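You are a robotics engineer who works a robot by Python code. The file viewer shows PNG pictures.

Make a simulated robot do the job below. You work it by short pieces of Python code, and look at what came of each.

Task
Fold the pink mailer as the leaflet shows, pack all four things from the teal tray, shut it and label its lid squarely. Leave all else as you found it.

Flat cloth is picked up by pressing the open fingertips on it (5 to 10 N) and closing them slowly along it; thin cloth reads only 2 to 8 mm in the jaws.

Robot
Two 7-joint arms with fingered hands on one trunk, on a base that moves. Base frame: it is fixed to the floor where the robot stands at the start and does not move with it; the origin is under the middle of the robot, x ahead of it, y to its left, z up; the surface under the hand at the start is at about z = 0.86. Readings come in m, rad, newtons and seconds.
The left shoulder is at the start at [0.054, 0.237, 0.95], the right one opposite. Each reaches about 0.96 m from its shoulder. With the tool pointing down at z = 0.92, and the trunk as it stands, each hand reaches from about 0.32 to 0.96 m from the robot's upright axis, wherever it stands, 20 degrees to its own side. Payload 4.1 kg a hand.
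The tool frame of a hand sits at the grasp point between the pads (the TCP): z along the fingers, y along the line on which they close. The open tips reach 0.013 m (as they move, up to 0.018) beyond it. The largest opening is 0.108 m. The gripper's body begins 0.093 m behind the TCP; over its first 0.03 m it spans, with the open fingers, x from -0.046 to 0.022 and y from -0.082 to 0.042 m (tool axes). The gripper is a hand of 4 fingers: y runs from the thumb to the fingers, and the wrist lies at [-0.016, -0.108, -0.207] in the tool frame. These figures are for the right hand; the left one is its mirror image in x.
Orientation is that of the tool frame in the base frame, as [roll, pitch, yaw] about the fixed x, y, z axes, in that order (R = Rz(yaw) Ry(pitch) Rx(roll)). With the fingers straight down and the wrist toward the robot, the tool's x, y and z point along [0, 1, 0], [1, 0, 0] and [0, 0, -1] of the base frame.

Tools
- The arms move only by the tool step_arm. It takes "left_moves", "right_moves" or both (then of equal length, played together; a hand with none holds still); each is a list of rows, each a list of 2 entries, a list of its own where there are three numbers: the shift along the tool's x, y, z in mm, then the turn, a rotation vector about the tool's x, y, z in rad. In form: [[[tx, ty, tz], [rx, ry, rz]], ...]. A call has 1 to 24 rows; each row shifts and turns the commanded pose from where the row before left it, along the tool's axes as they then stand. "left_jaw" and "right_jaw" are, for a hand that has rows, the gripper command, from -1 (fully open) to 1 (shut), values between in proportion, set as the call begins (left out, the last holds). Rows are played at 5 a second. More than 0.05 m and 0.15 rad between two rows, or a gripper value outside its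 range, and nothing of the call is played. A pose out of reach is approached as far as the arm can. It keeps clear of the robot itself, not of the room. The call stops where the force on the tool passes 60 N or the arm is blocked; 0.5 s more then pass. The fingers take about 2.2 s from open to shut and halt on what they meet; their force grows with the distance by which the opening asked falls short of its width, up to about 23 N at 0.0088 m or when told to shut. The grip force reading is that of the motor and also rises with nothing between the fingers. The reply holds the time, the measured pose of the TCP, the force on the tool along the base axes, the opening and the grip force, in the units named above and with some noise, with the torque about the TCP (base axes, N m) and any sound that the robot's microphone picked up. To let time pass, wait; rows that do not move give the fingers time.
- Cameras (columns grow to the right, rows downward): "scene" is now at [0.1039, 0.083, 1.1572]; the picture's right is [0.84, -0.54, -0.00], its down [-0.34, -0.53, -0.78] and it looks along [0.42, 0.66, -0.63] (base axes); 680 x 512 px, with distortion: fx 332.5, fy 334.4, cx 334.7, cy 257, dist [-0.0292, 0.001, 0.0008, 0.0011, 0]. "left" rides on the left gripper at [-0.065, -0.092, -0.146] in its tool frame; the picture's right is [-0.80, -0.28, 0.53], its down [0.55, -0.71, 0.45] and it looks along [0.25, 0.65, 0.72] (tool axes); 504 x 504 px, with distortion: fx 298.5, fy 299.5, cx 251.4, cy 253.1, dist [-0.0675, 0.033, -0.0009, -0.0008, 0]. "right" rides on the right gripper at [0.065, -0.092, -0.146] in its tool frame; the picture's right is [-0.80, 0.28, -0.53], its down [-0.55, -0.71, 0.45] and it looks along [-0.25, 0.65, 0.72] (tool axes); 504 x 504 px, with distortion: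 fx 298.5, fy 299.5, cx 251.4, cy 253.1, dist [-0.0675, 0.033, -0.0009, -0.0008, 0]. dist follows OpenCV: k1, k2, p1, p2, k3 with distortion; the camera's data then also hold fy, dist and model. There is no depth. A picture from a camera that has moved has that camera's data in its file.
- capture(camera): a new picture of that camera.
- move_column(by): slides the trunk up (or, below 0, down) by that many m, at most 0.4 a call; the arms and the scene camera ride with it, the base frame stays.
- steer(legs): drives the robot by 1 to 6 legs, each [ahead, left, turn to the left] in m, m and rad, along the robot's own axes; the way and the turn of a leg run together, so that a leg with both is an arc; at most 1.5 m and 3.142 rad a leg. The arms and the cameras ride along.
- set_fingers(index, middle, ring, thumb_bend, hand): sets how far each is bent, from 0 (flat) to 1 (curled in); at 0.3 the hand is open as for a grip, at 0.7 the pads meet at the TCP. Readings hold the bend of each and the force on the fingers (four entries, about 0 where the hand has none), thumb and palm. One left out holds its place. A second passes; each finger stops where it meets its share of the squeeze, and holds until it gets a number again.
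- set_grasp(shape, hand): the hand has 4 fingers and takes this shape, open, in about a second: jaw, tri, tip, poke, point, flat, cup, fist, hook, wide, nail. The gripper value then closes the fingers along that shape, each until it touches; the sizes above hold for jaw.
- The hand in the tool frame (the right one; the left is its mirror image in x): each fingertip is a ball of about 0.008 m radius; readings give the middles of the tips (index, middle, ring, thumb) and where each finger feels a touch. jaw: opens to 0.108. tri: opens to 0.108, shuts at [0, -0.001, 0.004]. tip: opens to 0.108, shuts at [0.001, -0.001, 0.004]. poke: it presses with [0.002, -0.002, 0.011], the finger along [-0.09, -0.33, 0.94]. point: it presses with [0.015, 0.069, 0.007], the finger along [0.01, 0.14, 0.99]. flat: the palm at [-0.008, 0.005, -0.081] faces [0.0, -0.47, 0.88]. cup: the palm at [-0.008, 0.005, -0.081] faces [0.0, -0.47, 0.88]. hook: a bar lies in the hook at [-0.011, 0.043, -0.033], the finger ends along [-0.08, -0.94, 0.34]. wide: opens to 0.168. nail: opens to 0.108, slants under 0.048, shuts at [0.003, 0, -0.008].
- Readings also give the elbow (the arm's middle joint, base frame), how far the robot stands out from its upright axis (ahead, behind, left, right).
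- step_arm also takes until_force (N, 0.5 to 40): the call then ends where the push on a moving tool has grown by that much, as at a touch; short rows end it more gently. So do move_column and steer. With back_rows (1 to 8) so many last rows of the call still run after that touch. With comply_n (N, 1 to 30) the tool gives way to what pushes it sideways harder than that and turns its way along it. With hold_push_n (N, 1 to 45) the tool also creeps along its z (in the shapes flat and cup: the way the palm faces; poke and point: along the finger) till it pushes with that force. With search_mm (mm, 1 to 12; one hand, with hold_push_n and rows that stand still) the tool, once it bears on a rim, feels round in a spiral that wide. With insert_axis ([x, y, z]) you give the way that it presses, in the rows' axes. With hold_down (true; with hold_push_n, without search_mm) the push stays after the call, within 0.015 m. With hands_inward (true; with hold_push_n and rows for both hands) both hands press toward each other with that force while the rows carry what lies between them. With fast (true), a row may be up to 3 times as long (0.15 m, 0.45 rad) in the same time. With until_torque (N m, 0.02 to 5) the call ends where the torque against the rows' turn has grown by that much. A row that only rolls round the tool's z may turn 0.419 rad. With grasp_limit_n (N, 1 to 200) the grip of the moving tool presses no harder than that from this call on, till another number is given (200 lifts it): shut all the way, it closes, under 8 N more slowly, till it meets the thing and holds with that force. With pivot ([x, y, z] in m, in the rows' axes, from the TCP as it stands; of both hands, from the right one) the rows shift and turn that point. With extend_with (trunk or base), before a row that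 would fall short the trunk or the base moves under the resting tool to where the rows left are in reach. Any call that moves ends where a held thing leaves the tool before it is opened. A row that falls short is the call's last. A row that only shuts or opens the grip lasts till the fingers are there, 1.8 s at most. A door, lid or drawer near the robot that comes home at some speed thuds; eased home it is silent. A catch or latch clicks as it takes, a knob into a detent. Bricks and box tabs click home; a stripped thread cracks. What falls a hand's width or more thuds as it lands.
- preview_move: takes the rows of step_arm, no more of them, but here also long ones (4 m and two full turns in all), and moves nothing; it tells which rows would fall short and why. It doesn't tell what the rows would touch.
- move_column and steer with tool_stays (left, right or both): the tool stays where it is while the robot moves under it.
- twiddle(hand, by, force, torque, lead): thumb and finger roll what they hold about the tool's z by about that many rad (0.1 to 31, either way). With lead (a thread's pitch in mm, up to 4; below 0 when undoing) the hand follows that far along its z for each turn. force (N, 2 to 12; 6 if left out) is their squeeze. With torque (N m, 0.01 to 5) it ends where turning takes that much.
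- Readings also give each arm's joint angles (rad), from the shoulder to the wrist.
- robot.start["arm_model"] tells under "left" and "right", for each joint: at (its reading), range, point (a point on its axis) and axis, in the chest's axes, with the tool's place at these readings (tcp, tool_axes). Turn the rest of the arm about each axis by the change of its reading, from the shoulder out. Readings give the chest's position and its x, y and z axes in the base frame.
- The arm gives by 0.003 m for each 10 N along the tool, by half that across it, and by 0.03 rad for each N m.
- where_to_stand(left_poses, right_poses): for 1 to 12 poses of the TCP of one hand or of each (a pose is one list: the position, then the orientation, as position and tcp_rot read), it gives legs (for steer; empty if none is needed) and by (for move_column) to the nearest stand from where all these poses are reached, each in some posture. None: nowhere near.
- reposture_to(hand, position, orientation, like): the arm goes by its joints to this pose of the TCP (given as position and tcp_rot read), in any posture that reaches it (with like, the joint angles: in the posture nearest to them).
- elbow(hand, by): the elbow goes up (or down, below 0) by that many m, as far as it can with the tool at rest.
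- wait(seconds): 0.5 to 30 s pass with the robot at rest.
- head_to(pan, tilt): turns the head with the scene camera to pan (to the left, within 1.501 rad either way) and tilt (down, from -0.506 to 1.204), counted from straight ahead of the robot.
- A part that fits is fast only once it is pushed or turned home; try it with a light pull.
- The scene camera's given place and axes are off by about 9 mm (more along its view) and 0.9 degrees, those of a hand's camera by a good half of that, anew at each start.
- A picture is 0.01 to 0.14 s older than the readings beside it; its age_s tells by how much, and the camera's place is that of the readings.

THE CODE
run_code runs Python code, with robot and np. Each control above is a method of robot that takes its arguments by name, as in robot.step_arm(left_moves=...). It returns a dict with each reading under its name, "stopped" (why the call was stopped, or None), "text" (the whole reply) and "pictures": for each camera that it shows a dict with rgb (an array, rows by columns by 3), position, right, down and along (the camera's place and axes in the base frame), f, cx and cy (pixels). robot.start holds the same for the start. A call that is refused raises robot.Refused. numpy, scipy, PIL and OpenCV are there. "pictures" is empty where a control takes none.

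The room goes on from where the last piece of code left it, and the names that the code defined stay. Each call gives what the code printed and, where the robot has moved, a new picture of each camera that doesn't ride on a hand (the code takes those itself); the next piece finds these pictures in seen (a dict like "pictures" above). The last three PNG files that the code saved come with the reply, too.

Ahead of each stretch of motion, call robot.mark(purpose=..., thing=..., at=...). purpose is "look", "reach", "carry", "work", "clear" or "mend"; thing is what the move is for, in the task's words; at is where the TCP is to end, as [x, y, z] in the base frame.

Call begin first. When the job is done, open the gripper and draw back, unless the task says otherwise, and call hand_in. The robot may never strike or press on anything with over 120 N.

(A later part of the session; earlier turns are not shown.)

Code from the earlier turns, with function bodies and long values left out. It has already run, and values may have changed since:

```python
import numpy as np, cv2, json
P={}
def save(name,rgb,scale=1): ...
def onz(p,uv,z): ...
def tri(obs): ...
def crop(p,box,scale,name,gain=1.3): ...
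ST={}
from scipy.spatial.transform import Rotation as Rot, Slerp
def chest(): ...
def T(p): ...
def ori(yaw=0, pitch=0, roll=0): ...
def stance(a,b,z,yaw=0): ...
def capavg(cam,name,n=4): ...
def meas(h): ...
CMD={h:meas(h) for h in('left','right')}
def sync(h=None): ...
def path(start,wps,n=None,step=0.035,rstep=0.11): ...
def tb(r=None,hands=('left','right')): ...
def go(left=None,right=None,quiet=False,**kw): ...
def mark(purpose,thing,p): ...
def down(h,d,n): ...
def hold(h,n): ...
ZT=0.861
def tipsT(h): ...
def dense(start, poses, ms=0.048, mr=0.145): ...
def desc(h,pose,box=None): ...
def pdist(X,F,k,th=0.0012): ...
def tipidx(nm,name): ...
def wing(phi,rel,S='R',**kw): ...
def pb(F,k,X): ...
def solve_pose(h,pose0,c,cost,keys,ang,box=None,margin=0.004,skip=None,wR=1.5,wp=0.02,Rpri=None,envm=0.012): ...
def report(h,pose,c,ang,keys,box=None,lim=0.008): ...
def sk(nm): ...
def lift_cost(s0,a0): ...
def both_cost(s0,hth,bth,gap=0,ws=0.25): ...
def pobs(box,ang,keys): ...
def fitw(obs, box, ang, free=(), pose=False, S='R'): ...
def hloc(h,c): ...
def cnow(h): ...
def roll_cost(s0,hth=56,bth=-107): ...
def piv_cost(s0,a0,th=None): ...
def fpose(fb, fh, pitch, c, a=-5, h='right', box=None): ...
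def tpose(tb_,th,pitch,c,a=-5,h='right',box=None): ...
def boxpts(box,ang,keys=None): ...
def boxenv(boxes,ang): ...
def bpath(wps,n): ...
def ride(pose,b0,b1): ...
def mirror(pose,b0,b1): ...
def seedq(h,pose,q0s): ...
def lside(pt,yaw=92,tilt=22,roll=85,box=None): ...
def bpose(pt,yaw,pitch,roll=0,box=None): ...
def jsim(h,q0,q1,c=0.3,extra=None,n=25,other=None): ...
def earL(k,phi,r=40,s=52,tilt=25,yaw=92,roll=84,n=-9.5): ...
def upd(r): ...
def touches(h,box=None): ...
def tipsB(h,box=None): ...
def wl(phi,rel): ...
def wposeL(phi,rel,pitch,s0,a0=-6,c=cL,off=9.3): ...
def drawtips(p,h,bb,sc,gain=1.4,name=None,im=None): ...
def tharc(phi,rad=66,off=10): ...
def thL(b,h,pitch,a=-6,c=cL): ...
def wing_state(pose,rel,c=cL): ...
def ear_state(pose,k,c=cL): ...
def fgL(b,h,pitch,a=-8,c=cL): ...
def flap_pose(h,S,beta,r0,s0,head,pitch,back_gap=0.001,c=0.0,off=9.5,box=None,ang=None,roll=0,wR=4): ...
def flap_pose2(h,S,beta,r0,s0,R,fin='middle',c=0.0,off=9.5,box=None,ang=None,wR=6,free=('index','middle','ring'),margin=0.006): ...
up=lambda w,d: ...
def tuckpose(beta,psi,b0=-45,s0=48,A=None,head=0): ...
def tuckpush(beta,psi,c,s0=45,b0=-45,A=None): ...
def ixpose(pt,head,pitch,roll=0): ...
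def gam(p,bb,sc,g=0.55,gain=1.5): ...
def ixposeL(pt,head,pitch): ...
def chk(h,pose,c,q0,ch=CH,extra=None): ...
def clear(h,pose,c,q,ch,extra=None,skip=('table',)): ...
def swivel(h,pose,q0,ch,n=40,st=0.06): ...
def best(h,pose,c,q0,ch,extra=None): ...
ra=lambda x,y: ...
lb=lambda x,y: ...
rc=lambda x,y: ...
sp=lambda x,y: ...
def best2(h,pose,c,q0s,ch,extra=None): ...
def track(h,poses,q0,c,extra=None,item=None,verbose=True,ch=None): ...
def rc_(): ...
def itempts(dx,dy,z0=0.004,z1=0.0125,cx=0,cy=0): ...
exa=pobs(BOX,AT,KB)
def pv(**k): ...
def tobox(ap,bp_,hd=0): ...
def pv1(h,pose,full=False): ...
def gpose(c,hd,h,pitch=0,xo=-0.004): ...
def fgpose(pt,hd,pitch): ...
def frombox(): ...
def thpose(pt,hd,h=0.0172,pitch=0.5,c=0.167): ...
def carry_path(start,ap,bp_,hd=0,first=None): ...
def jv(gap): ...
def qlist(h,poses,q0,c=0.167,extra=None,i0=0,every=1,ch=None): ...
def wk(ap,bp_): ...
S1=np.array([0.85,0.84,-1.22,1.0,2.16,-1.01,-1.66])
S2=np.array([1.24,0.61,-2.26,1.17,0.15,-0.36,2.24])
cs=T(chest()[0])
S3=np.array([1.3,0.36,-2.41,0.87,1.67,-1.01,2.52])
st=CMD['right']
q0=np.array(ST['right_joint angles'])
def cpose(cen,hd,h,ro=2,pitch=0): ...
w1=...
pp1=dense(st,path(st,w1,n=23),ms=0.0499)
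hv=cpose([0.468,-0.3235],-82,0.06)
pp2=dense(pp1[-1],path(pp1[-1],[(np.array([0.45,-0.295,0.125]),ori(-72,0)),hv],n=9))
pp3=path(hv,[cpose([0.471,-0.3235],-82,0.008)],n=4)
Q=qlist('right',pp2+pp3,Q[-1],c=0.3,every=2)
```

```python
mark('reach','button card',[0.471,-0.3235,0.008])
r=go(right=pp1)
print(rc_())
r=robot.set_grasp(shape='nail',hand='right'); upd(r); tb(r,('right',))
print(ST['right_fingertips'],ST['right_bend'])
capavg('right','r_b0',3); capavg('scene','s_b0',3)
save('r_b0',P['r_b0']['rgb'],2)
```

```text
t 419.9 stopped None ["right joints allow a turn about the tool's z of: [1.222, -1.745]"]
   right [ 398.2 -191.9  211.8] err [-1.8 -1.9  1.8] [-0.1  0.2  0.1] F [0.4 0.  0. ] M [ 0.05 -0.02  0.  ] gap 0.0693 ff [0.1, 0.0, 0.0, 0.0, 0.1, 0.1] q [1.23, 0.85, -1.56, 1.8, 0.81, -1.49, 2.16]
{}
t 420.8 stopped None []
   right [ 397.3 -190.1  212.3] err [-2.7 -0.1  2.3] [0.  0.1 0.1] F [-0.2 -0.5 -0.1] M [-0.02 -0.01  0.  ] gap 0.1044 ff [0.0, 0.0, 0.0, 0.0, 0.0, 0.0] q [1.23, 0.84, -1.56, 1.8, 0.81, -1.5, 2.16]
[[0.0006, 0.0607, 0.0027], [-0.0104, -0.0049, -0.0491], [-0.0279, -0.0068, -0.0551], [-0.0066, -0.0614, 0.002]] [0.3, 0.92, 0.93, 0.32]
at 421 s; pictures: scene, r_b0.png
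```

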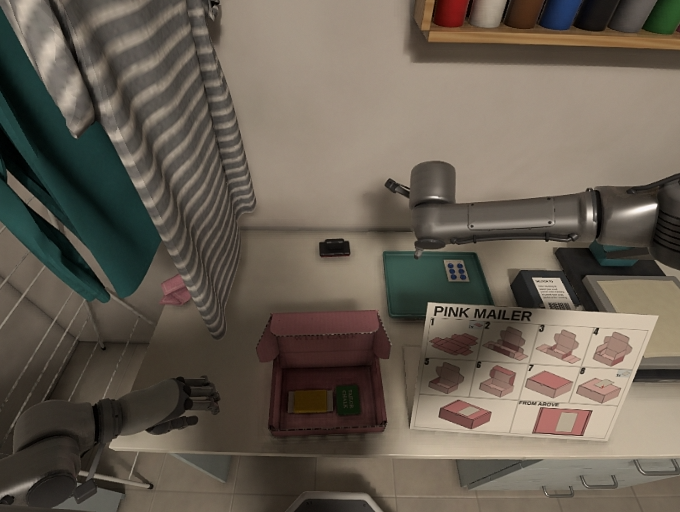

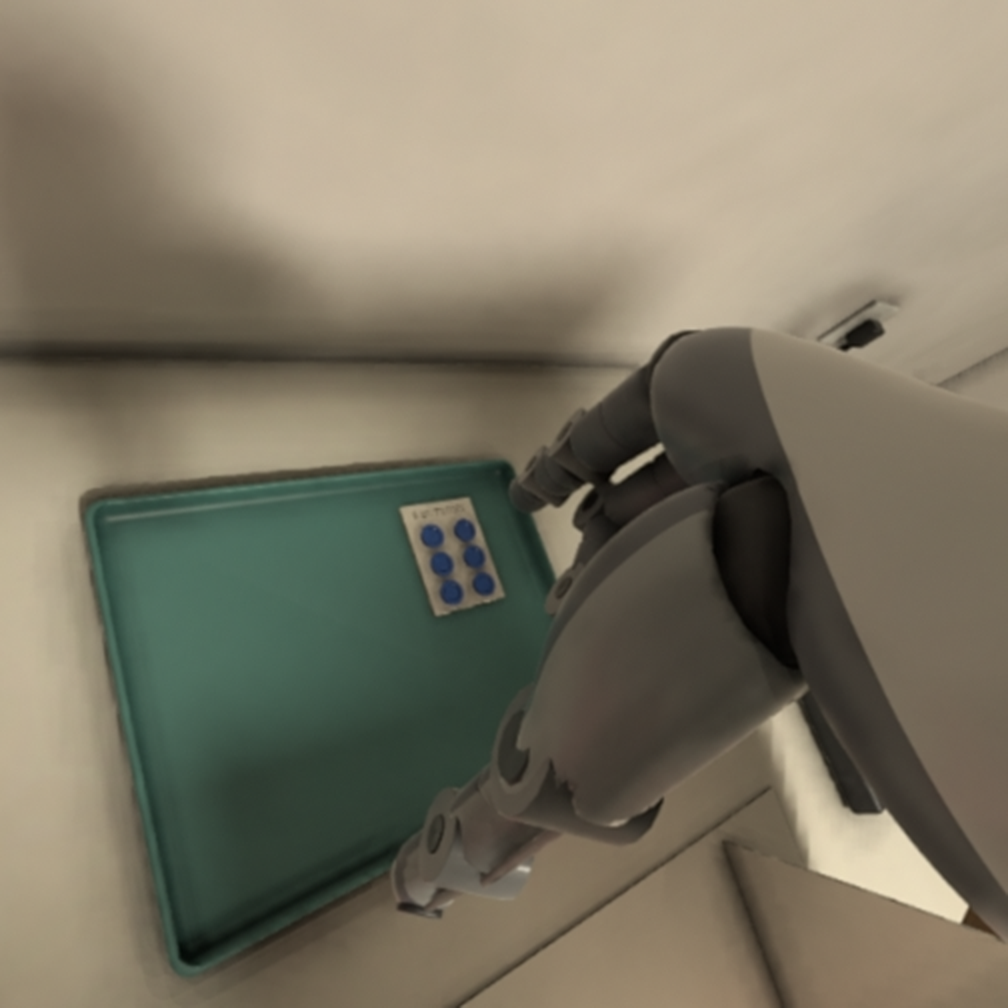

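```python
p=P['r_b0']; p2=P['r_k2']
for nm,u0,u2 in [('NR',(504,597),(682,898)),('FR',(469,498),(842,974)),('FL',(400,507),(827,803))]:
    X,e=tri([(p,np.array(u0)/2),(p2,np.array(u2)/2)]); print(nm,np.round(T(X)*1000,1),np.round(e,1).tolist())
for u0,u2 in [((451,592),(722,775)),((441,563),(759,793)),((431,535),(795,815)),((483,583),(719,853)),((473,555),(761,875)),((464,529),(801,898))]:
    X,e=tri([(p,np.array(u0)/2),(p2,np.array(u2)/2)]); print('btn',np.round(T(X)*1000,1),np.round(e,1).tolist())
st=CMD['right']; q0=np.array(ST['right_joint angles'])
for da in (0.04,0.055,0.07):
    ch=stance(cs[0]+da,cs[1],chest()[0][2]); s_=(st[0]+[da,0,0],st[1])
    gp=cpose([0.471,-0.3235],-89,0.006,0)
    a1=path(s_,[up(gp,0.05),gp],n=12)
    print(da); Q=track('right',a1,q0,0.3,ch=ch)
    a2=dense(gp,path(gp,[up(gp,0.03),(np.array([0.45,-0.28,0.15]),ori(-70,0)),(np.array([0.33,-0.08,0.26]),ori(-25,-5))]+tobox(0,-40)[1:],n=30))
    Q=track('right',a2,Q[-1],0.45,ch=ch,extra=exa,item=itempts(0.08,0.06,-0.003,0.003))
```

```text
NR [ 436.  -355.2    5.7] [[0.4, -0.8], [-1.6, -1.8]]
FR [ 515.2 -354.4    6.9] [[0.3, -0.4], [-1.0, -1.0]]
FL [ 516.3 -295.3    6.3] [[0.4, -0.6], [-1.1, -0.9]]
btn [ 448.8 -311.4    8.8] [[0.4, -0.8], [-1.5, -1.3]]
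btn [ 469.6 -310.3    9.3] [[0.2, -0.3], [-0.6, -0.5]]
btn [ 491.  -310.1    9. ] [[0.2, -0.4], [-0.7, -0.6]]
btn [ 448.7 -338.4    9.3] [[0.2, -0.3], [-0.7, -0.7]]
btn [ 470.2 -338.2    9.3] [[0.1, -0.2], [-0.5, -0.5]]
btn [ 491.  -338.5    9.5] [[0.3, -0.4], [-1.0, -0.9]]
0.04
  n 12 margin 0.51@2 q [ 0.98  0.44 -1.55  0.77  0.91 -1.35  2.36] elbow [ 0.17 -0.3   0.38] 
     table -7@11 index | leaflet 29@11 elbow
  n 30 margin 0.00@21 q [ 1.12  0.35 -2.26  2.19  0.13 -1.66  2.49] elbow [ 0.19 -0.26  0.4 ] 
     table 12@0 index | leaflet 35@29 elbow | body 5@23 wrist2 | lid 20@29 ring | tuck 20@19 index | dustR 34@29 palm | back 26@29 ring | outR 39@29 ring | topR 32@29 ring | inR 32@29 ring | front 29@28 thumb | item:lid 53@29  | item:tuck 31@19  | item:dustR 46@28  | item:back 50@29  | item:outR 35@29  | item:topR 30@28  | item:inR 29@29  | item:front 45@28 
0.055
  n 12 margin 0.50@5 q [ 0.96  0.5  -1.55  0.9   0.89 -1.39  2.42] elbow [ 0.18 -0.32  0.39] 
     table -7@11 index | leaflet 36@11 elbow
  n 30 margin -0.01@21 q [ 1.13  0.31 -2.29  2.21  0.13 -1.69  2.54] elbow [ 0.2  -0.25  0.4 ] 
     table 12@0 index | leaflet 28@29 elbow | body -7@23 wrist2 | lid 20@29 ring | tuck 20@19 index | dustR 34@29 palm | back 26@29 ring | outR 39@29 ring | topR 32@29 ring | inR 32@29 ring | front 29@28 thumb | item:lid 53@29  | item:tuck 31@19  | item:dustR 46@28  | item:back 50@29  | item:outR 35@29  | item:topR 30@28  | item:inR 29@29  | item:front 45@28 
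0.07
  n 12 margin 0.48@6 q [ 0.95  0.55 -1.54  1.01  0.87 -1.42  2.48] elbow [ 0.19 -0.34  0.39] 
     table -7@11 index | leaflet 41@11 elbow
  n 30 margin -0.03@21 q [ 1.14  0.28 -2.33  2.23  0.14 -1.72  2.59] elbow [ 0.22 -0.23  0.4 ] 
     table 12@0 index | leaflet 22@29 elbow | body -17@23 wrist2 | lid 20@29 ring | tuck 20@19 index | dustR 34@29 palm | back 26@29 ring | outR 39@29 ring | topR 32@29 ring | inR 32@29 ring | front 29@28 thumb | item:lid 53@29  | item:tuck 31@19  | item:dustR 46@28  | item:back 50@29  | item:outR 35@29  | item:topR 30@28  | item:inR 29@29  | item:front 45@28
at 421 s; pictures: none, as the robot has not moved
```

```python
ch=stance(cs[0]+0.055,cs[1],chest()[0][2])
pl=meas('left'); ql=np.array(ST['left_joint angles'])
print({k:(round(v[0]*1000),str(v[1])) for k,v in clear('left',(pl[0]+[0.055,0,0],pl[1]),0.7,ql,ch,exa).items() if v[0]<0.12})
print(ST['robot x, y, heading'],ST['stands out'],ST['trunk travel left (down, up)'])
```

```text
{'shirt': (10, 'ring'), 'teal': (89, 'wrist'), 'lid': (112, 'ring'), 'dustL': (72, 'index'), 'back': (117, 'middle'), 'outL': (91, 'index'), 'topL': (91, 'index'), 'inL': (97, 'index')}
[-0.0216, 0.0211, 0.387] [0.735, 0.289, 0.681, 0.508] [-0.938, 0.002]
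at 421 s; pictures: none, as the robot has not moved
```

```python
r=robot.steer(legs=[[0.04,0,0]]); upd(r); print(r['stopped'],T(chest()[0])); sync()
st=CMD['right']; q0=np.array(ST['right_joint angles'])
hv=cpose([0.471,-0.3245],-88,0.045,0)
pp2=dense(st,path(st,[(np.array([0.462,-0.295,0.125]),ori(-75,0)),hv],n=10))
Q=qlist('right',pp2+[cpose([0.471,-0.3245],-88,0.006,0)],q0,c=0.3,i0=8)
r=go(right=pp2,right_jaw=jv(0.068))
print(rc_(),ST['right_fingertips'],ST['right_bend'])
capavg('right','r_b1',4); capavg('scene','s_b1',4)
save('r_b1',P['r_b1']['rgb'],2)
```

```text
None [-0.23628189  0.02552781  0.5707    ]
8 [ 0.469 -0.32   0.062] [ 1.03  0.61 -1.54  1.11  0.9  -1.47  2.42] [ 0.17 -0.35  0.42] {'leaflet': (68, 'elbow')}
9 [ 0.471 -0.324  0.045] [ 1.02  0.56 -1.54  1.01  0.91 -1.44  2.42] [ 0.17 -0.34  0.41] {'leaflet': (58, 'elbow')}
10 [ 0.471 -0.324  0.006] [ 0.98  0.46 -1.56  0.82  0.9  -1.35  2.37] [ 0.17 -0.31  0.39] {'leaflet': (32, 'elbow')}
t 425.1 stopped None ["right joints allow a turn about the tool's z of: [0.349, -2.618]"]
   right [ 472.2 -328.    44.5] err [ 1.2 -3.5 -0.5] [ 0.1 -0.2  0.1] F [ 0.1 -0.4 -0.5] M [0.02 0.01 0.01] gap 0.0708 ff [0.0, 0.0, 0.0, 0.0, 0.0, 0.1] q [1.02, 0.57, -1.54, 1.01, 0.91, -1.44, 2.41]
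{'leaflet': (58, 'elbow')} [[0.0009, 0.0324, 0.0044], [-0.01, -0.0025, -0.0638], [-0.0276, -0.0051, -0.0709], [-0.0025, -0.0307, 0.0008]] [0.51, 1.0, 1.0, 0.48]
at 425 s; pictures: scene, r_b1.png
```

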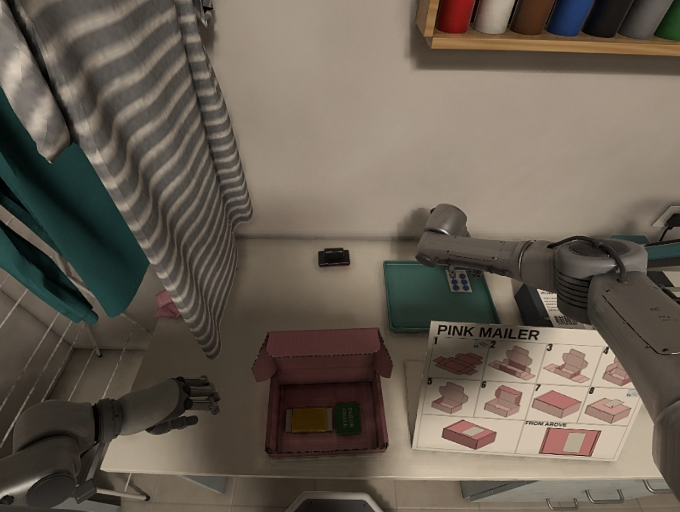

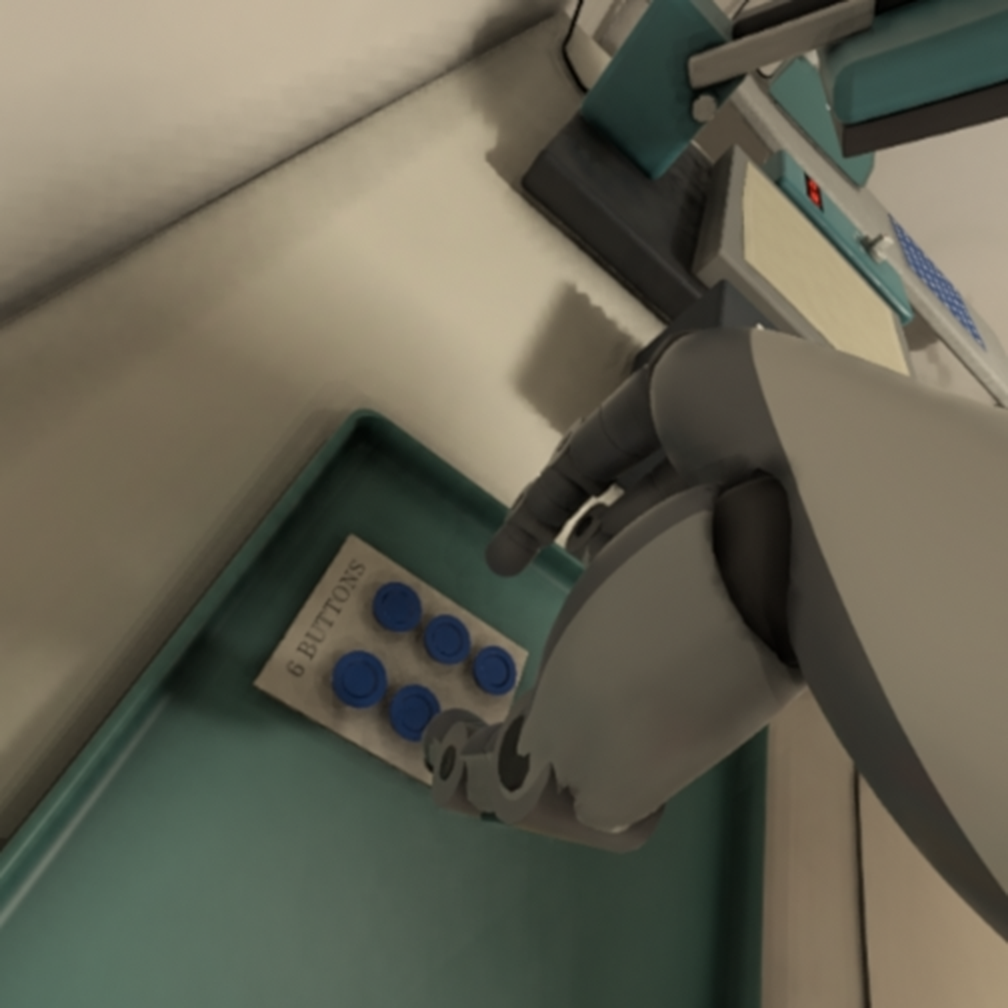

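```python
p1=P['r_b1']
crop(p1,(115,255,275,400),7,'c',gain=1.8)
for nm,u0,u2,u1 in [('NR',(504,597),(682,898),(528,651)),('FR',(469,498),(842,974),(352,535)),('FL',(400,507),(827,803),(255,682))]:
    X,e=tri([(P['r_b0'],np.array(u0)/2),(p2,np.array(u2)/2),(p1,np.array(u1)/2)]); print(nm,np.round(T(X)*1000,1),np.round(e,1).tolist(), np.round(T(onz(p1,np.array(u1)/2,ZT+0.0058))*1000,1))
for u0,u2,u1 in [((441,563),(759,793),(414,712)),((431,535),(795,815),(358,678)),((483,583),(719,853),(495,669)),((473,555),(761,875),(447,638)),((464,529),(801,898),(396,605))]:
    X,e=tri([(P['r_b0'],np.array(u0)/2),(p2,np.array(u2)/2),(p1,np.array(u1)/2)]); print('btn',np.round(T(X)*1000,1),np.round(e,1).tolist(), np.round(T(onz(p1,np.array(u1)/2,ZT+0.009))*1000,1))
print(np.round(tipsT('right')*1000,1).tolist())
```

```text
NR [ 435.8 -354.8    5.7] [[0.3, -0.6], [-1.8, -2.5], [0.1, -0.9]] [[ 435.7 -354.1    5.8]]
FR [ 515.3 -353.9    6.4] [[-0.1, -0.3], [-1.6, -1.9], [0.8, -1.4]] [[ 515.2 -352.9    5.8]]
FL [ 515.9 -294.7    6.4] [[0.1, -0.3], [-1.3, -1.8], [0.3, -2.0]] [[ 515.4 -293.8    5.8]]
btn [ 469.2 -310.     9.4] [[0.1, -0.1], [-0.7, -1.2], [-0.1, -1.1]] [[ 468.7 -309.6    9. ]]
btn [ 490.5 -309.9    9.2] [[0.3, -0.1], [-0.8, -1.2], [-0.3, -1.1]] [[ 489.9 -309.5    9. ]]
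btn [ 448.3 -338.1    9.7] [[0.3, -0.1], [-0.7, -1.3], [-0.4, -0.8]] [[ 447.5 -338.2    9. ]]
btn [ 469.6 -337.9    9.8] [[0.3, 0.1], [-0.5, -1.2], [-0.5, -0.8]] [[ 468.8 -338.     9. ]]
btn [ 490.7 -338.2    9.6] [[0.2, -0.2], [-1.2, -1.5], [0.0, -1.0]] [[ 490.2 -337.9    9. ]]
[[474.3, -360.3, 40.1], [461.9, -326.0, 108.3], [444.2, -324.1, 115.3], [468.5, -297.4, 43.7]]
at 425 s; pictures: c.png
```

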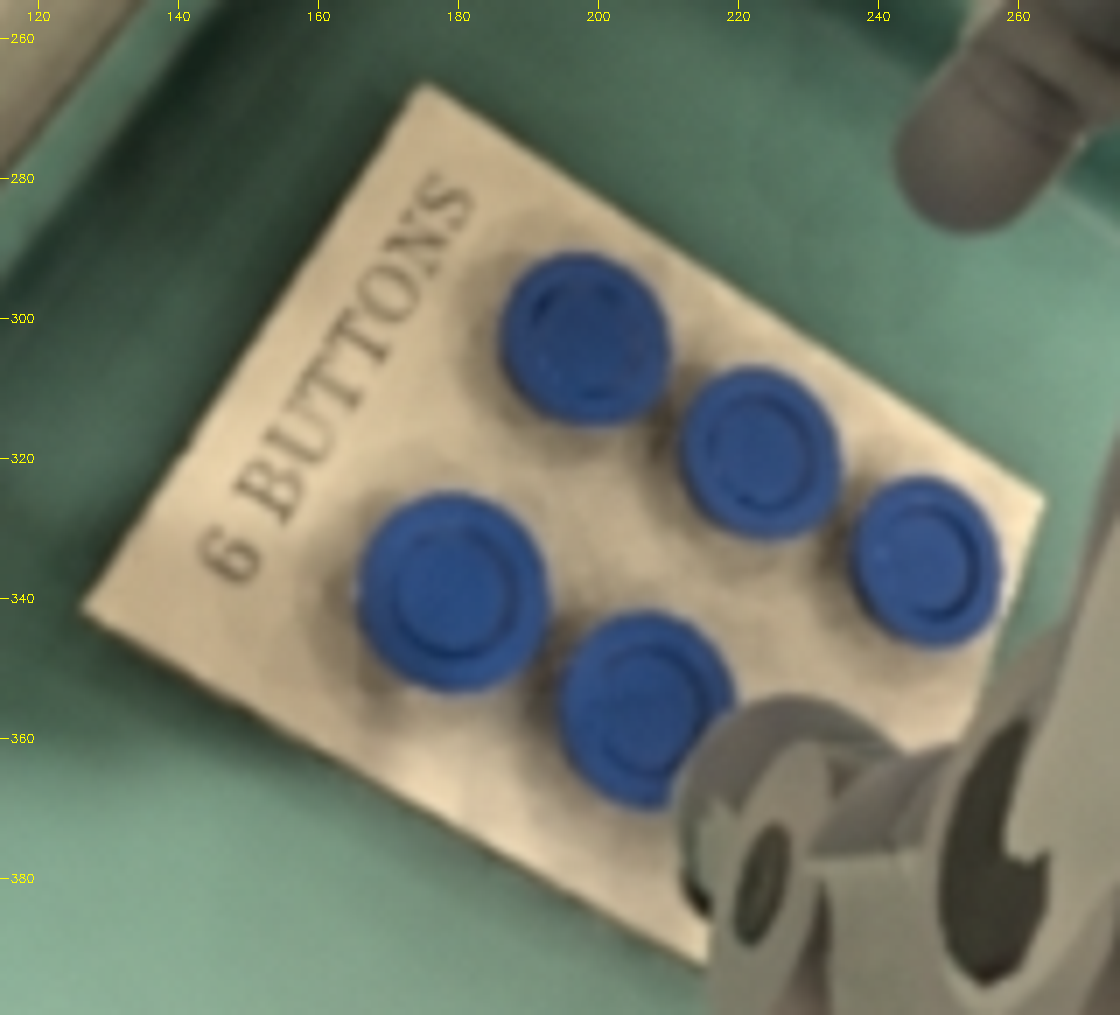

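```python
R_=ori(-91.5,1.8)
gp=(np.array([0.4745,-0.3242,0.0185])-R_@np.array([-0.0015,0,0]),R_)
st=CMD['right']; q0=np.array(ST['right_joint angles'])
pp=path(st,[gp],n=5)
Q=qlist('right',pp+[up(gp,-0.005)],q0,c=0.3,i0=4)
r=go(right=pp,right_jaw=jv(0.084))
print(np.round(tipsT('right')*1000,1).tolist(),ST['right_fingertips'],rc_())
```

```text
4 [ 0.476 -0.324  0.018] [ 1.    0.41 -1.54  0.71  0.92 -1.39  2.36] [ 0.17 -0.28  0.39] {'leaflet': (36, 'elbow')}
5 [ 0.476 -0.324  0.013] [ 0.99  0.39 -1.54  0.67  0.91 -1.38  2.35] [ 0.17 -0.28  0.38] {'leaflet': (32, 'elbow')}
t 426.6 stopped None ["right joints allow a turn about the tool's z of: [0.0, -2.618]"]
   right [ 476.4 -326.1   19.3] err [ 0.4 -1.8  0.8] [-0.   0.   0.2] F [ 0.2 -0.3  0.1] M [0.03 0.01 0.  ] gap 0.0837 ff [0.0, 0.1, 0.0, 0.0, 0.0, 0.0] q [1.01, 0.43, -1.56, 0.76, 0.93, -1.4, 2.38]
[[474.7, -375.6, 17.3], [466.2, -320.7, 70.5], [450.2, -316.5, 79.5], [471.0, -276.0, 14.0]] [[-0.0006, 0.0495, 0.0036], [-0.0103, -0.0035, -0.0513], [-0.0264, -0.007, -0.0605], [-0.0066, -0.0501, 0.0037]] {'leaflet': (40, 'elbow')}
at 427 s; pictures: scene
```

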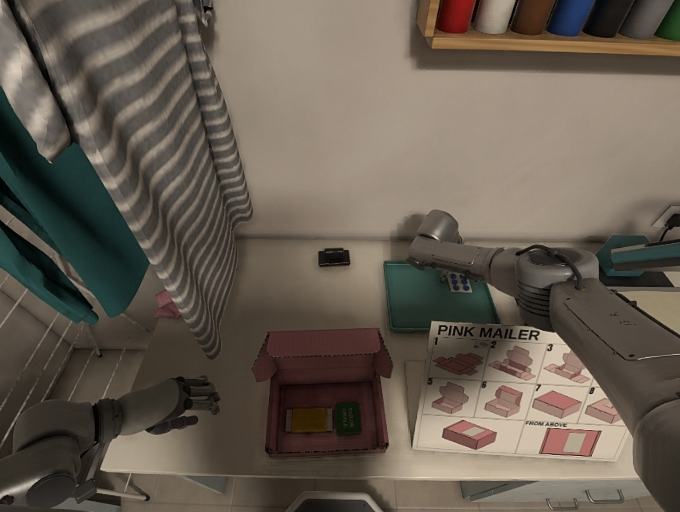

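```python
p,R=CMD['right']
r=go(right=path((p,R),[(p+[0.001,0.001,-0.0015],R)],n=3),right_jaw=jv(0.079))
print(np.round(tipsT('right')*1000,1).tolist(),ST['right_fingertips'],ST['right_bend'],ST['right_touch'])
capavg('right','r_b2',4)
crop(P['r_b2'],(100,190,340,450),4,'c',gain=1.8)
crop(P['r_b1'],(100,190,340,450),4,'d',gain=1.8)
```

```text
t 427.7 stopped None ["right joints allow a turn about the tool's z of: [0.0, -2.618]"]
   right [ 477.3 -323.4   18.1] err [ 0.3 -0.1  1.1] [-0.   0.   0.2] F [-0.1 -0.3 -0.4] M [ 0.06 -0.04  0.  ] gap 0.0795 ff [0.0, 0.1, 0.1, 0.0, 0.1, 0.0] q [1.0, 0.42, -1.56, 0.74, 0.93, -1.4, 2.38]
[[476.3, -370.5, 15.7], [467.1, -318.0, 69.3], [450.5, -314.3, 77.0], [473.3, -276.3, 14.2]] [[0.0001, 0.047, 0.0039], [-0.0103, -0.0035, -0.0513], [-0.027, -0.0066, -0.0591], [-0.0051, -0.0471, 0.0024]] [0.4, 0.93, 0.95, 0.41] None
at 428 s; pictures: scene, c.png, d.png
```

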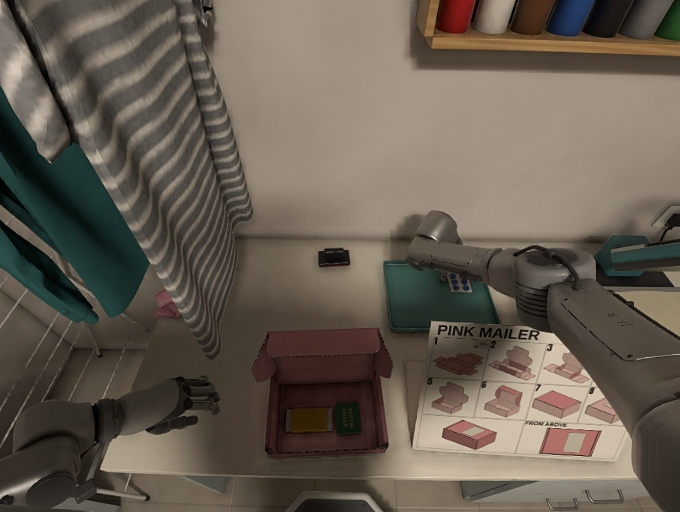

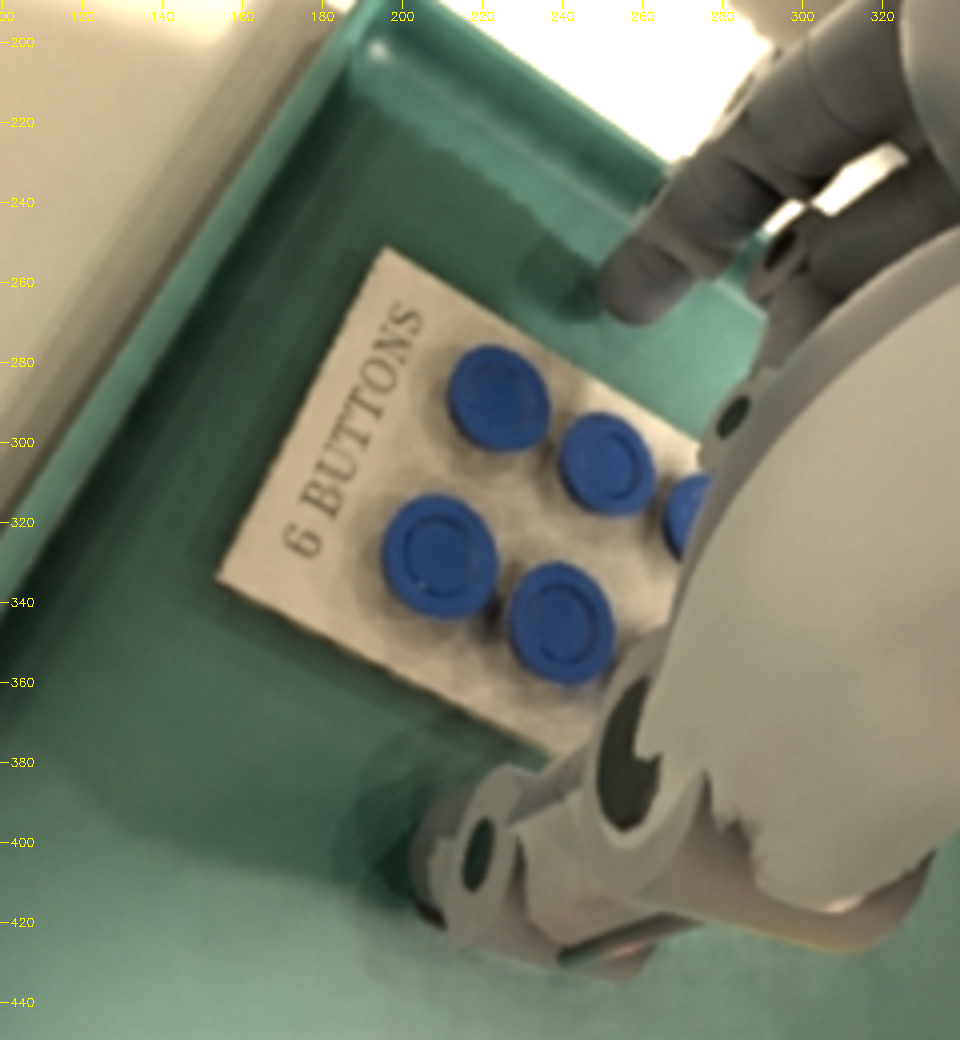

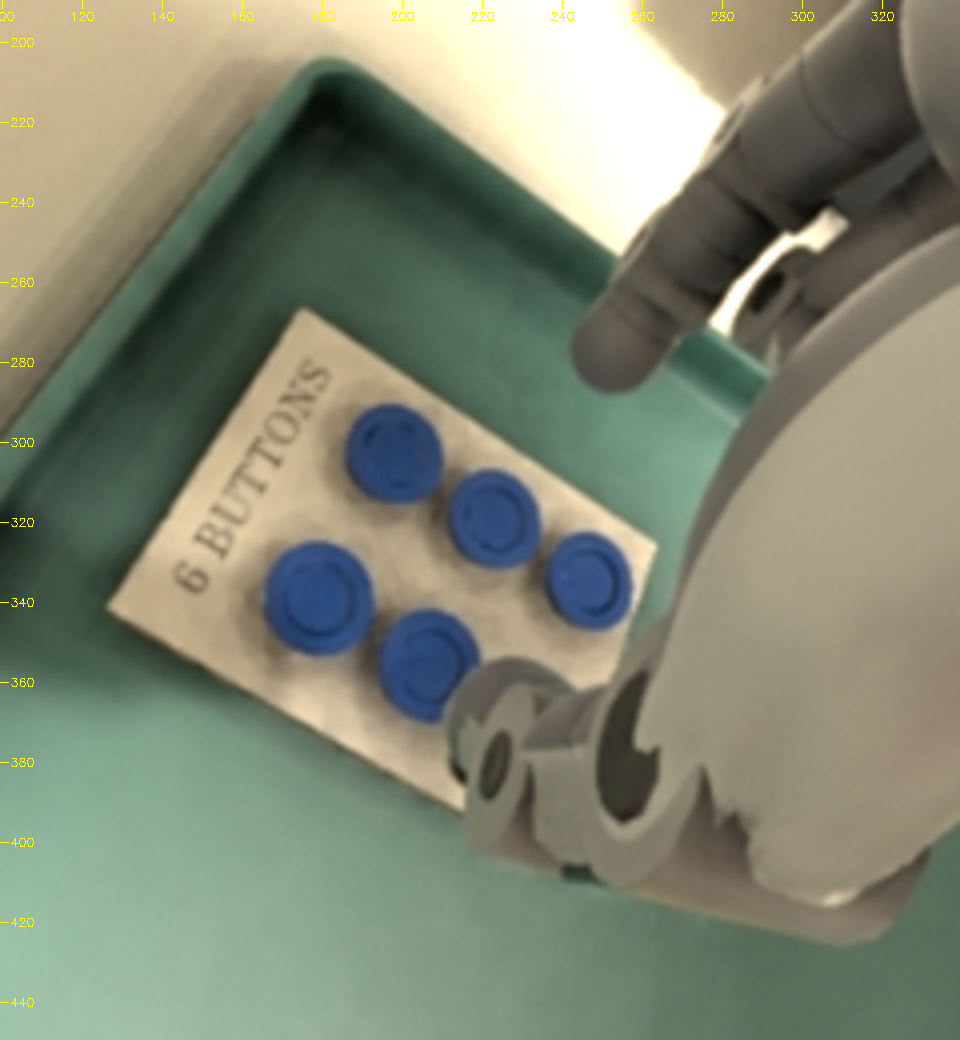

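```python
r=go(right=down('right',0.003,2)+[down('right',0.003,2)[-1]]*2,hold_push_n=3)
print(np.round(tipsT('right')*1000,1).tolist(),ST['right_touch'])
r=go(right=hold('right',6),right_jaw=1,grasp_limit_n=2,hold_push_n=3)
print(np.round(tipsT('right')*1000,1).tolist(),ST['right_fingertips'],ST['right_bend'],ST['right_touch'],ST['right_grasp_force'],rc_())
capavg('right','r_b3',3)
crop(P['r_b3'],(100,190,340,450),4,'c',gain=1.8)
```

```text
t 428.7 stopped None ["right joints allow a turn about the tool's z of: [0.0, -2.618]"]
   right [ 477.1 -325.1   13.7] err [ 0.1 -1.9 -0.3] [ 0.4 -0.2  0.1] F [-0.7 -0.8  4.9] M [0.25 0.01 0.06] gap 0.0793 ff [0.0, 0.1, 0.0, 0.0, 4.9, 0.0] q [1.0, 0.41, -1.56, 0.72, 0.93, -1.38, 2.37]
[[476.0, -372.2, 11.0], [466.8, -320.1, 64.9], [450.1, -316.4, 72.5], [473.2, -278.0, 10.1]] [None, None, None, [-0.0024, -0.0528, 0.0115]]
t 432.9 stopped None ["right joints allow a turn about the tool's z of: [0.0, -2.618]"]
   right [ 476.1 -324.    11.4] err [-1.   1.2 -2.3] [-0.3  0.1  0.1] F [-0.5 -1.   3.1] M [-0.01 -0.03  0.04] gap 0.0 ff [0.0, 0.0, 0.0, 0.0, 0.1, 0.1] q [1.0, 0.4, -1.56, 0.69, 0.93, -1.37, 2.37]
[[479.1, -327.5, 18.7], [467.3, -319.0, 66.0], [448.6, -313.9, 74.3], [478.5, -315.0, 19.5]] [[0.0031, 0.0037, -0.0072], [-0.0088, -0.0031, -0.0547], [-0.0276, -0.0075, -0.0632], [0.0022, -0.0088, -0.0084]] [0.74, 0.95, 0.97, 0.29] None 1.6 {'leaflet': (33, 'elbow')}
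at 433 s; pictures: scene, c.png
```

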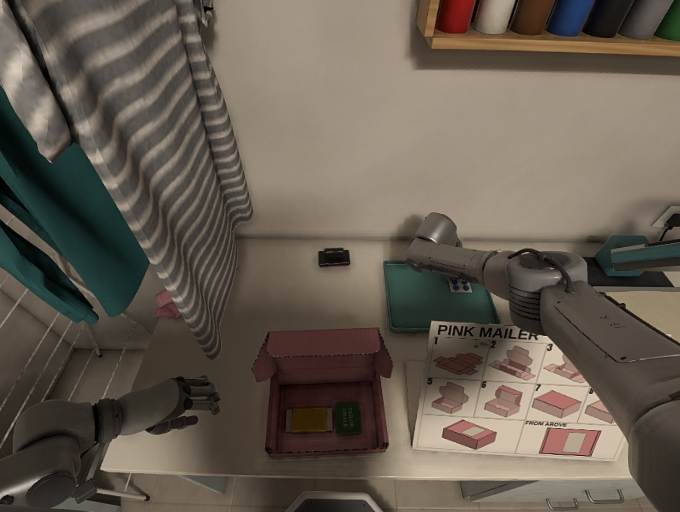

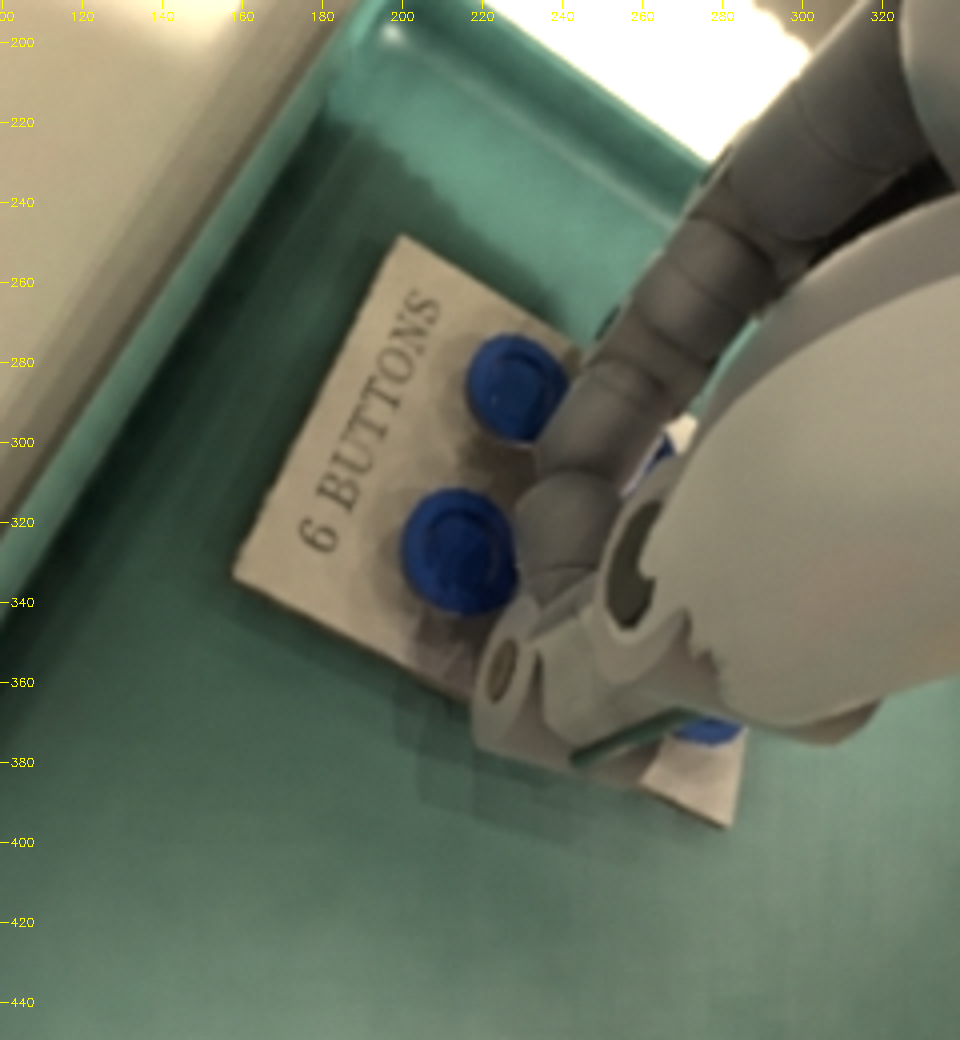

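```python
p,R=CMD['right']
mark('mend','button card (feel for a hold)',p+[-0.022,-0.002,0])
for k in range(2):
    p,R=CMD['right']
    r=go(right=path((p,R),[(p+[-0.011,-0.0015,0],R)],n=3),hold_push_n=2)
    print(np.round(tipsT('right')*1000,1)[[0,3]].tolist(),ST['right_touch'])
capavg('right','r_b4',3)
crop(P['r_b4'],(100,190,340,450),4,'c',gain=1.8)
```

```text
t 433.9 stopped None ["right joints allow a turn about the tool's z of: [0.175, -2.618]"]
   right [ 465.7 -325.5   11.2] err [ 0.7 -0.  -0.2] [-0.  -0.1  0. ] F [0.1 0.4 2.2] M [-0.02 -0.05  0.01] gap 0.0 ff [0.0, 0.0, 0.0, 0.0, 0.0, 0.0] q [0.98, 0.45, -1.55, 0.81, 0.9, -1.41, 2.42]
[[468.7, -329.1, 18.5], [468.1, -316.5, 19.3]] None
t 435.0 stopped None ["right joints allow a turn about the tool's z of: [0.175, -2.793]"]
   right [ 454.3 -327.3   11. ] err [-0.4 -0.3 -0.2] [-0.1  0.1 -0. ] F [ 0.4 -0.4  2.7] M [-0.02 -0.06  0.  ] gap 0.0 ff [0.0, 0.0, 0.0, 0.1, 0.0, 0.0] q [0.97, 0.5, -1.54, 0.91, 0.88, -1.44, 2.46]
[[457.9, -330.6, 18.1], [456.7, -318.3, 19.1]] None
at 435 s; pictures: scene, c.png
```

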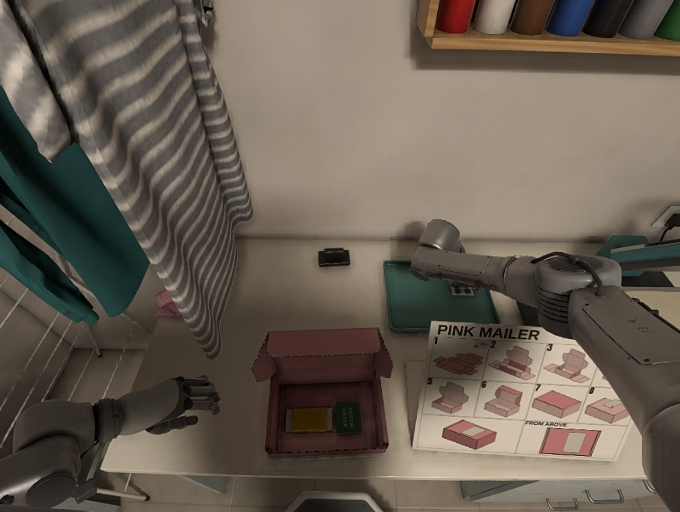

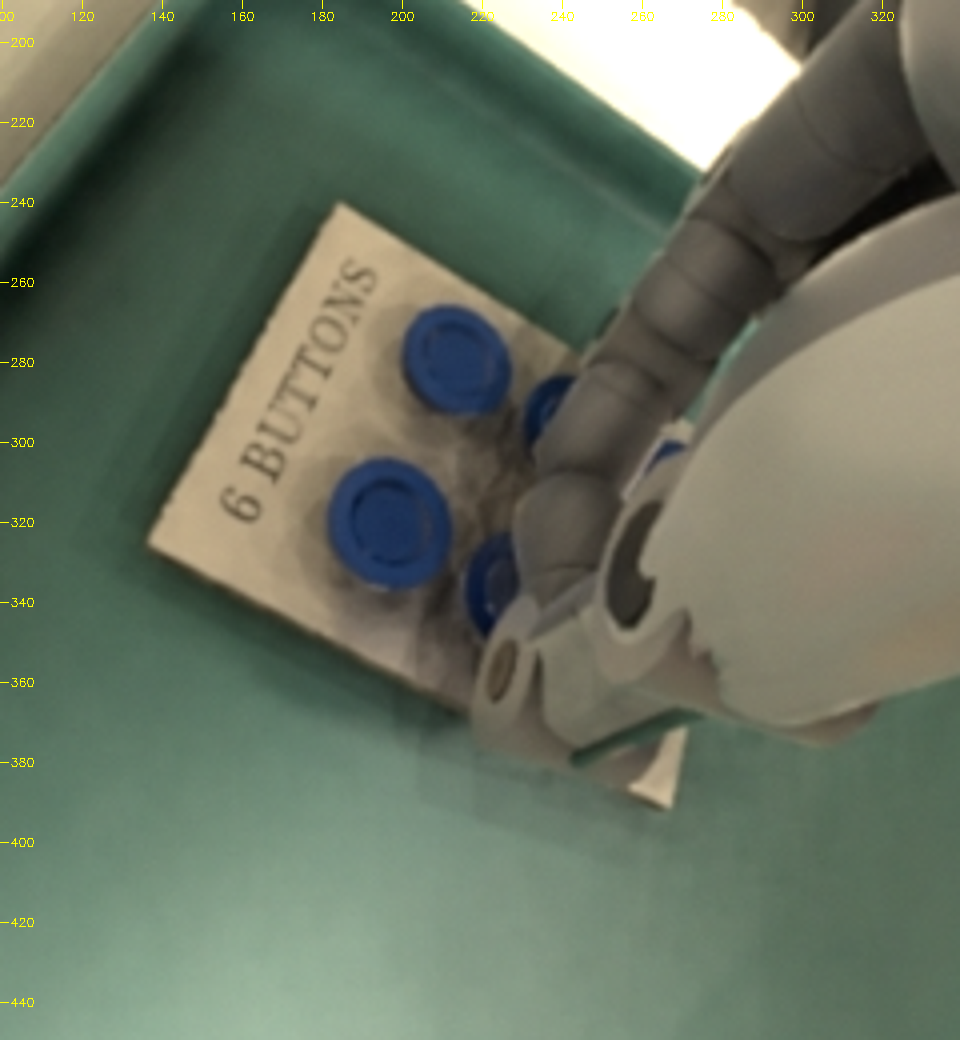

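```python
def cuv(x,y,bb=(100,190),s=4): return np.array([bb[0]+x/s,bb[1]+y/s])
for k,pts in (('r_b2',[(384,246),(216,578)]),('r_b3',[(402,234),(233,574),(730,828)]),('r_b4',[(339,201),(146,541),(671,809)])):
    print(k,[np.round(T(onz(P[k],cuv(*u),ZT+0.006))[0]*1000,1).tolist() for u in pts])
print(ST['right_force'],ST['right_ft_torque'],ST.get('right_mean force'))
```

```text
r_b2 [[516.0, -354.6, 6.0], [515.7, -293.9, 6.0]]
r_b3 [[514.0, -354.5, 6.0], [513.8, -293.9, 6.0], [433.0, -294.0, 6.0]]
r_b4 [[503.9, -355.2, 6.0], [503.8, -294.8, 6.0], [422.8, -295.1, 6.0]]
[0.5, -0.2, 2.7] [0.0, -0.06, 0.0] [0.23, -0.2, 0.51]
at 435 s; pictures: none, as the robot has not moved
```

```python
R_=ori(-90,1.0)
hv=(np.array([0.4655,-0.325,0.038]),R_)
mark('mend','button card (grip anew)',[0.4655,-0.325,0.013])
r=go(right=path(CMD['right'],[hv],n=3),right_jaw=jv(0.02),grasp_limit_n=8)
r=robot.set_grasp(shape='tri',hand='right'); upd(r)
print(ST['right_fingertips'])
r=go(right=path(CMD['right'],[(hv[0]+[0,0,-0.008],R_)],n=3),right_jaw=jv(0.071))
print(np.round(tipsT('right')*1000,1).tolist(),ST['right_fingertips'],ST['right_bend'],rc_())
capavg('right','r_b5',3)
crop(P['r_b5'],(100,190,340,450),4,'c',gain=1.8)
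```

```text
t 436.0 stopped None ["right joints allow a turn about the tool's z of: [0.349, -2.793]"]
   right [ 465.4 -324.5   37.7] err [-0.1  0.5 -0.3] [-0.   0.  -0.3] F [-0.6  0.   0. ] M [ 0.02 -0.01  0.  ] gap 0.0196 ff [0.0, 0.0, 0.0, 0.0, 0.1, 0.1] q [1.0, 0.54, -1.51, 0.97, 0.89, -1.47, 2.43]
[[0.0085, 0.0566, 0.0052], [-0.0096, 0.0568, 0.0059], [-0.0273, -0.0073, -0.06], [-0.0079, -0.0601, 0.0017]]
t 438.0 stopped None ["right joints allow a turn about the tool's z of: [0.175, -2.618]"]
   right [ 465.1 -325.4   30.1] err [-0.4 -0.4  0.1] [-0.   0.  -0.3] F [ 0.2 -0.2 -0.7] M [0.01 0.02 0.  ] gap 0.0754 ff [0.0, 0.0, 0.0, 0.1, 0.1, 0.0] q [0.99, 0.52, -1.51, 0.93, 0.88, -1.45, 2.42]
[[474.0, -371.4, 27.7], [455.0, -368.9, 26.7], [437.9, -316.9, 90.0], [460.8, -280.0, 26.3]] [[0.0091, 0.0459, 0.0032], [-0.0099, 0.0435, 0.0042], [-0.0273, -0.0073, -0.06], [-0.0046, -0.0454, 0.003]] [0.41, 0.43, 0.95, 0.42] {'leaflet': (42, 'elbow')}
at 438 s; pictures: scene, c.png
```

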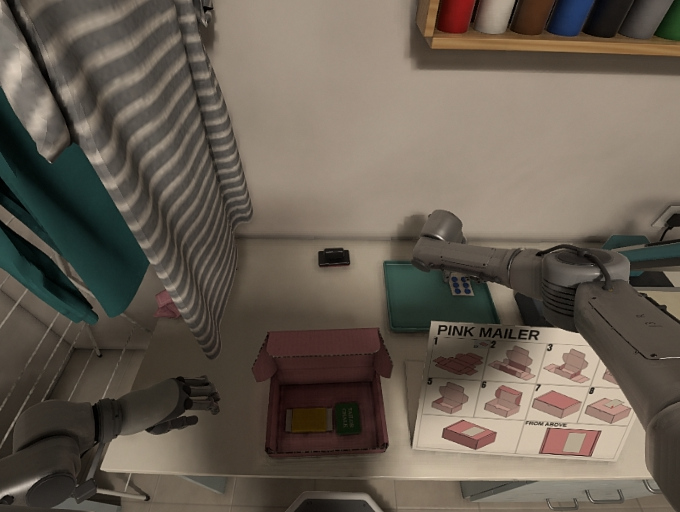

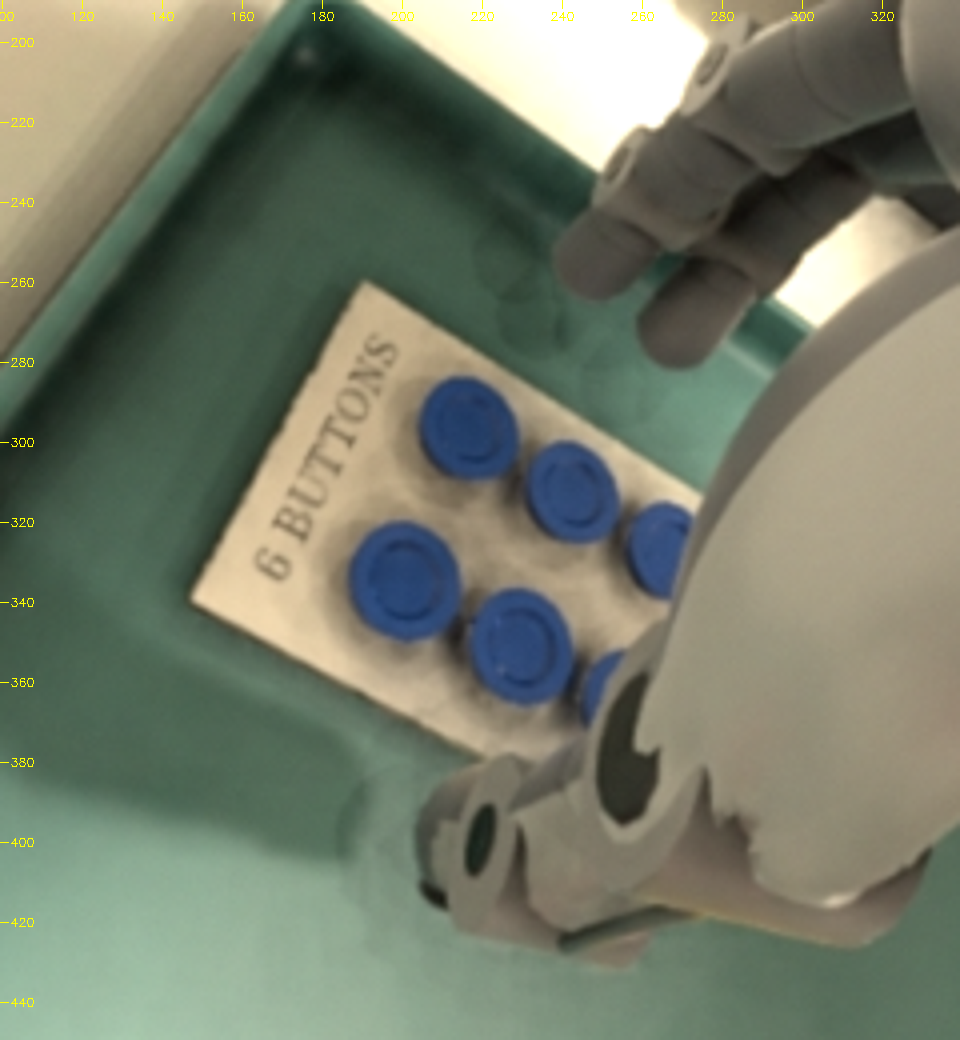

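```python
R_=ori(-90,-0.4)
gp=(np.array([0.4655,-0.325,0.0165]),R_)
r=go(right=path(CMD['right'],[gp],n=4),right_jaw=jv(0.065))
print(np.round(tipsT('right')*1000,1)[[0,1,3]].tolist(),ST['right_fingertips'],ST['right_touch'])
r=go(right=hold('right',4),hold_push_n=3)
print(np.round(tipsT('right')*1000,1)[[0,1,3]].tolist(),ST['right_fingertips'],ST['right_touch'],rc_())
```

```text
t 439.3 stopped None ["right joints allow a turn about the tool's z of: [0.175, -2.618]"]
   right [ 463.4 -325.7   16.2] err [-2.1 -0.7 -0.3] [ 0.   0.2 -0.2] F [-0.  -0.9  0.4] M [-0.01  0.03  0.02] gap 0.0662 ff [0.1, 0.0, 0.0, 0.0, 0.1, 0.1] q [0.98, 0.5, -1.51, 0.88, 0.89, -1.41, 2.4]
[[471.9, -366.1, 11.4], [453.1, -365.5, 11.3], [459.1, -284.4, 13.0]] [[0.0087, 0.0404, 0.0045], [-0.0101, 0.0398, 0.0046], [-0.0273, -0.0073, -0.06], [-0.0044, -0.0413, 0.0035]] None
t 440.2 stopped None ["right joints allow a turn about the tool's z of: [0.175, -2.618]"]
   right [ 464.5 -324.9   15.3] err [-1.   0.1 -1.2] [-0.4  0.5 -0.2] F [1.1 0.3 3.5] M [-0.12  0.04  0.  ] gap 0.0662 ff [0.2, 2.9, 0.1, 0.0, 0.1, 0.1] q [0.98, 0.49, -1.51, 0.87, 0.89, -1.41, 2.4]
[[473.0, -365.3, 10.7], [455.3, -364.9, 11.3], [460.2, -283.6, 11.9]] [[0.0087, 0.0404, 0.0045], [-0.009, 0.04, 0.004], [-0.0273, -0.0073, -0.06], [-0.0044, -0.0413, 0.0035]] [None, [-0.0117, 0.0407, 0.0122], None, None] {'leaflet': (34, 'elbow')}
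at 440 s; pictures: scene
```

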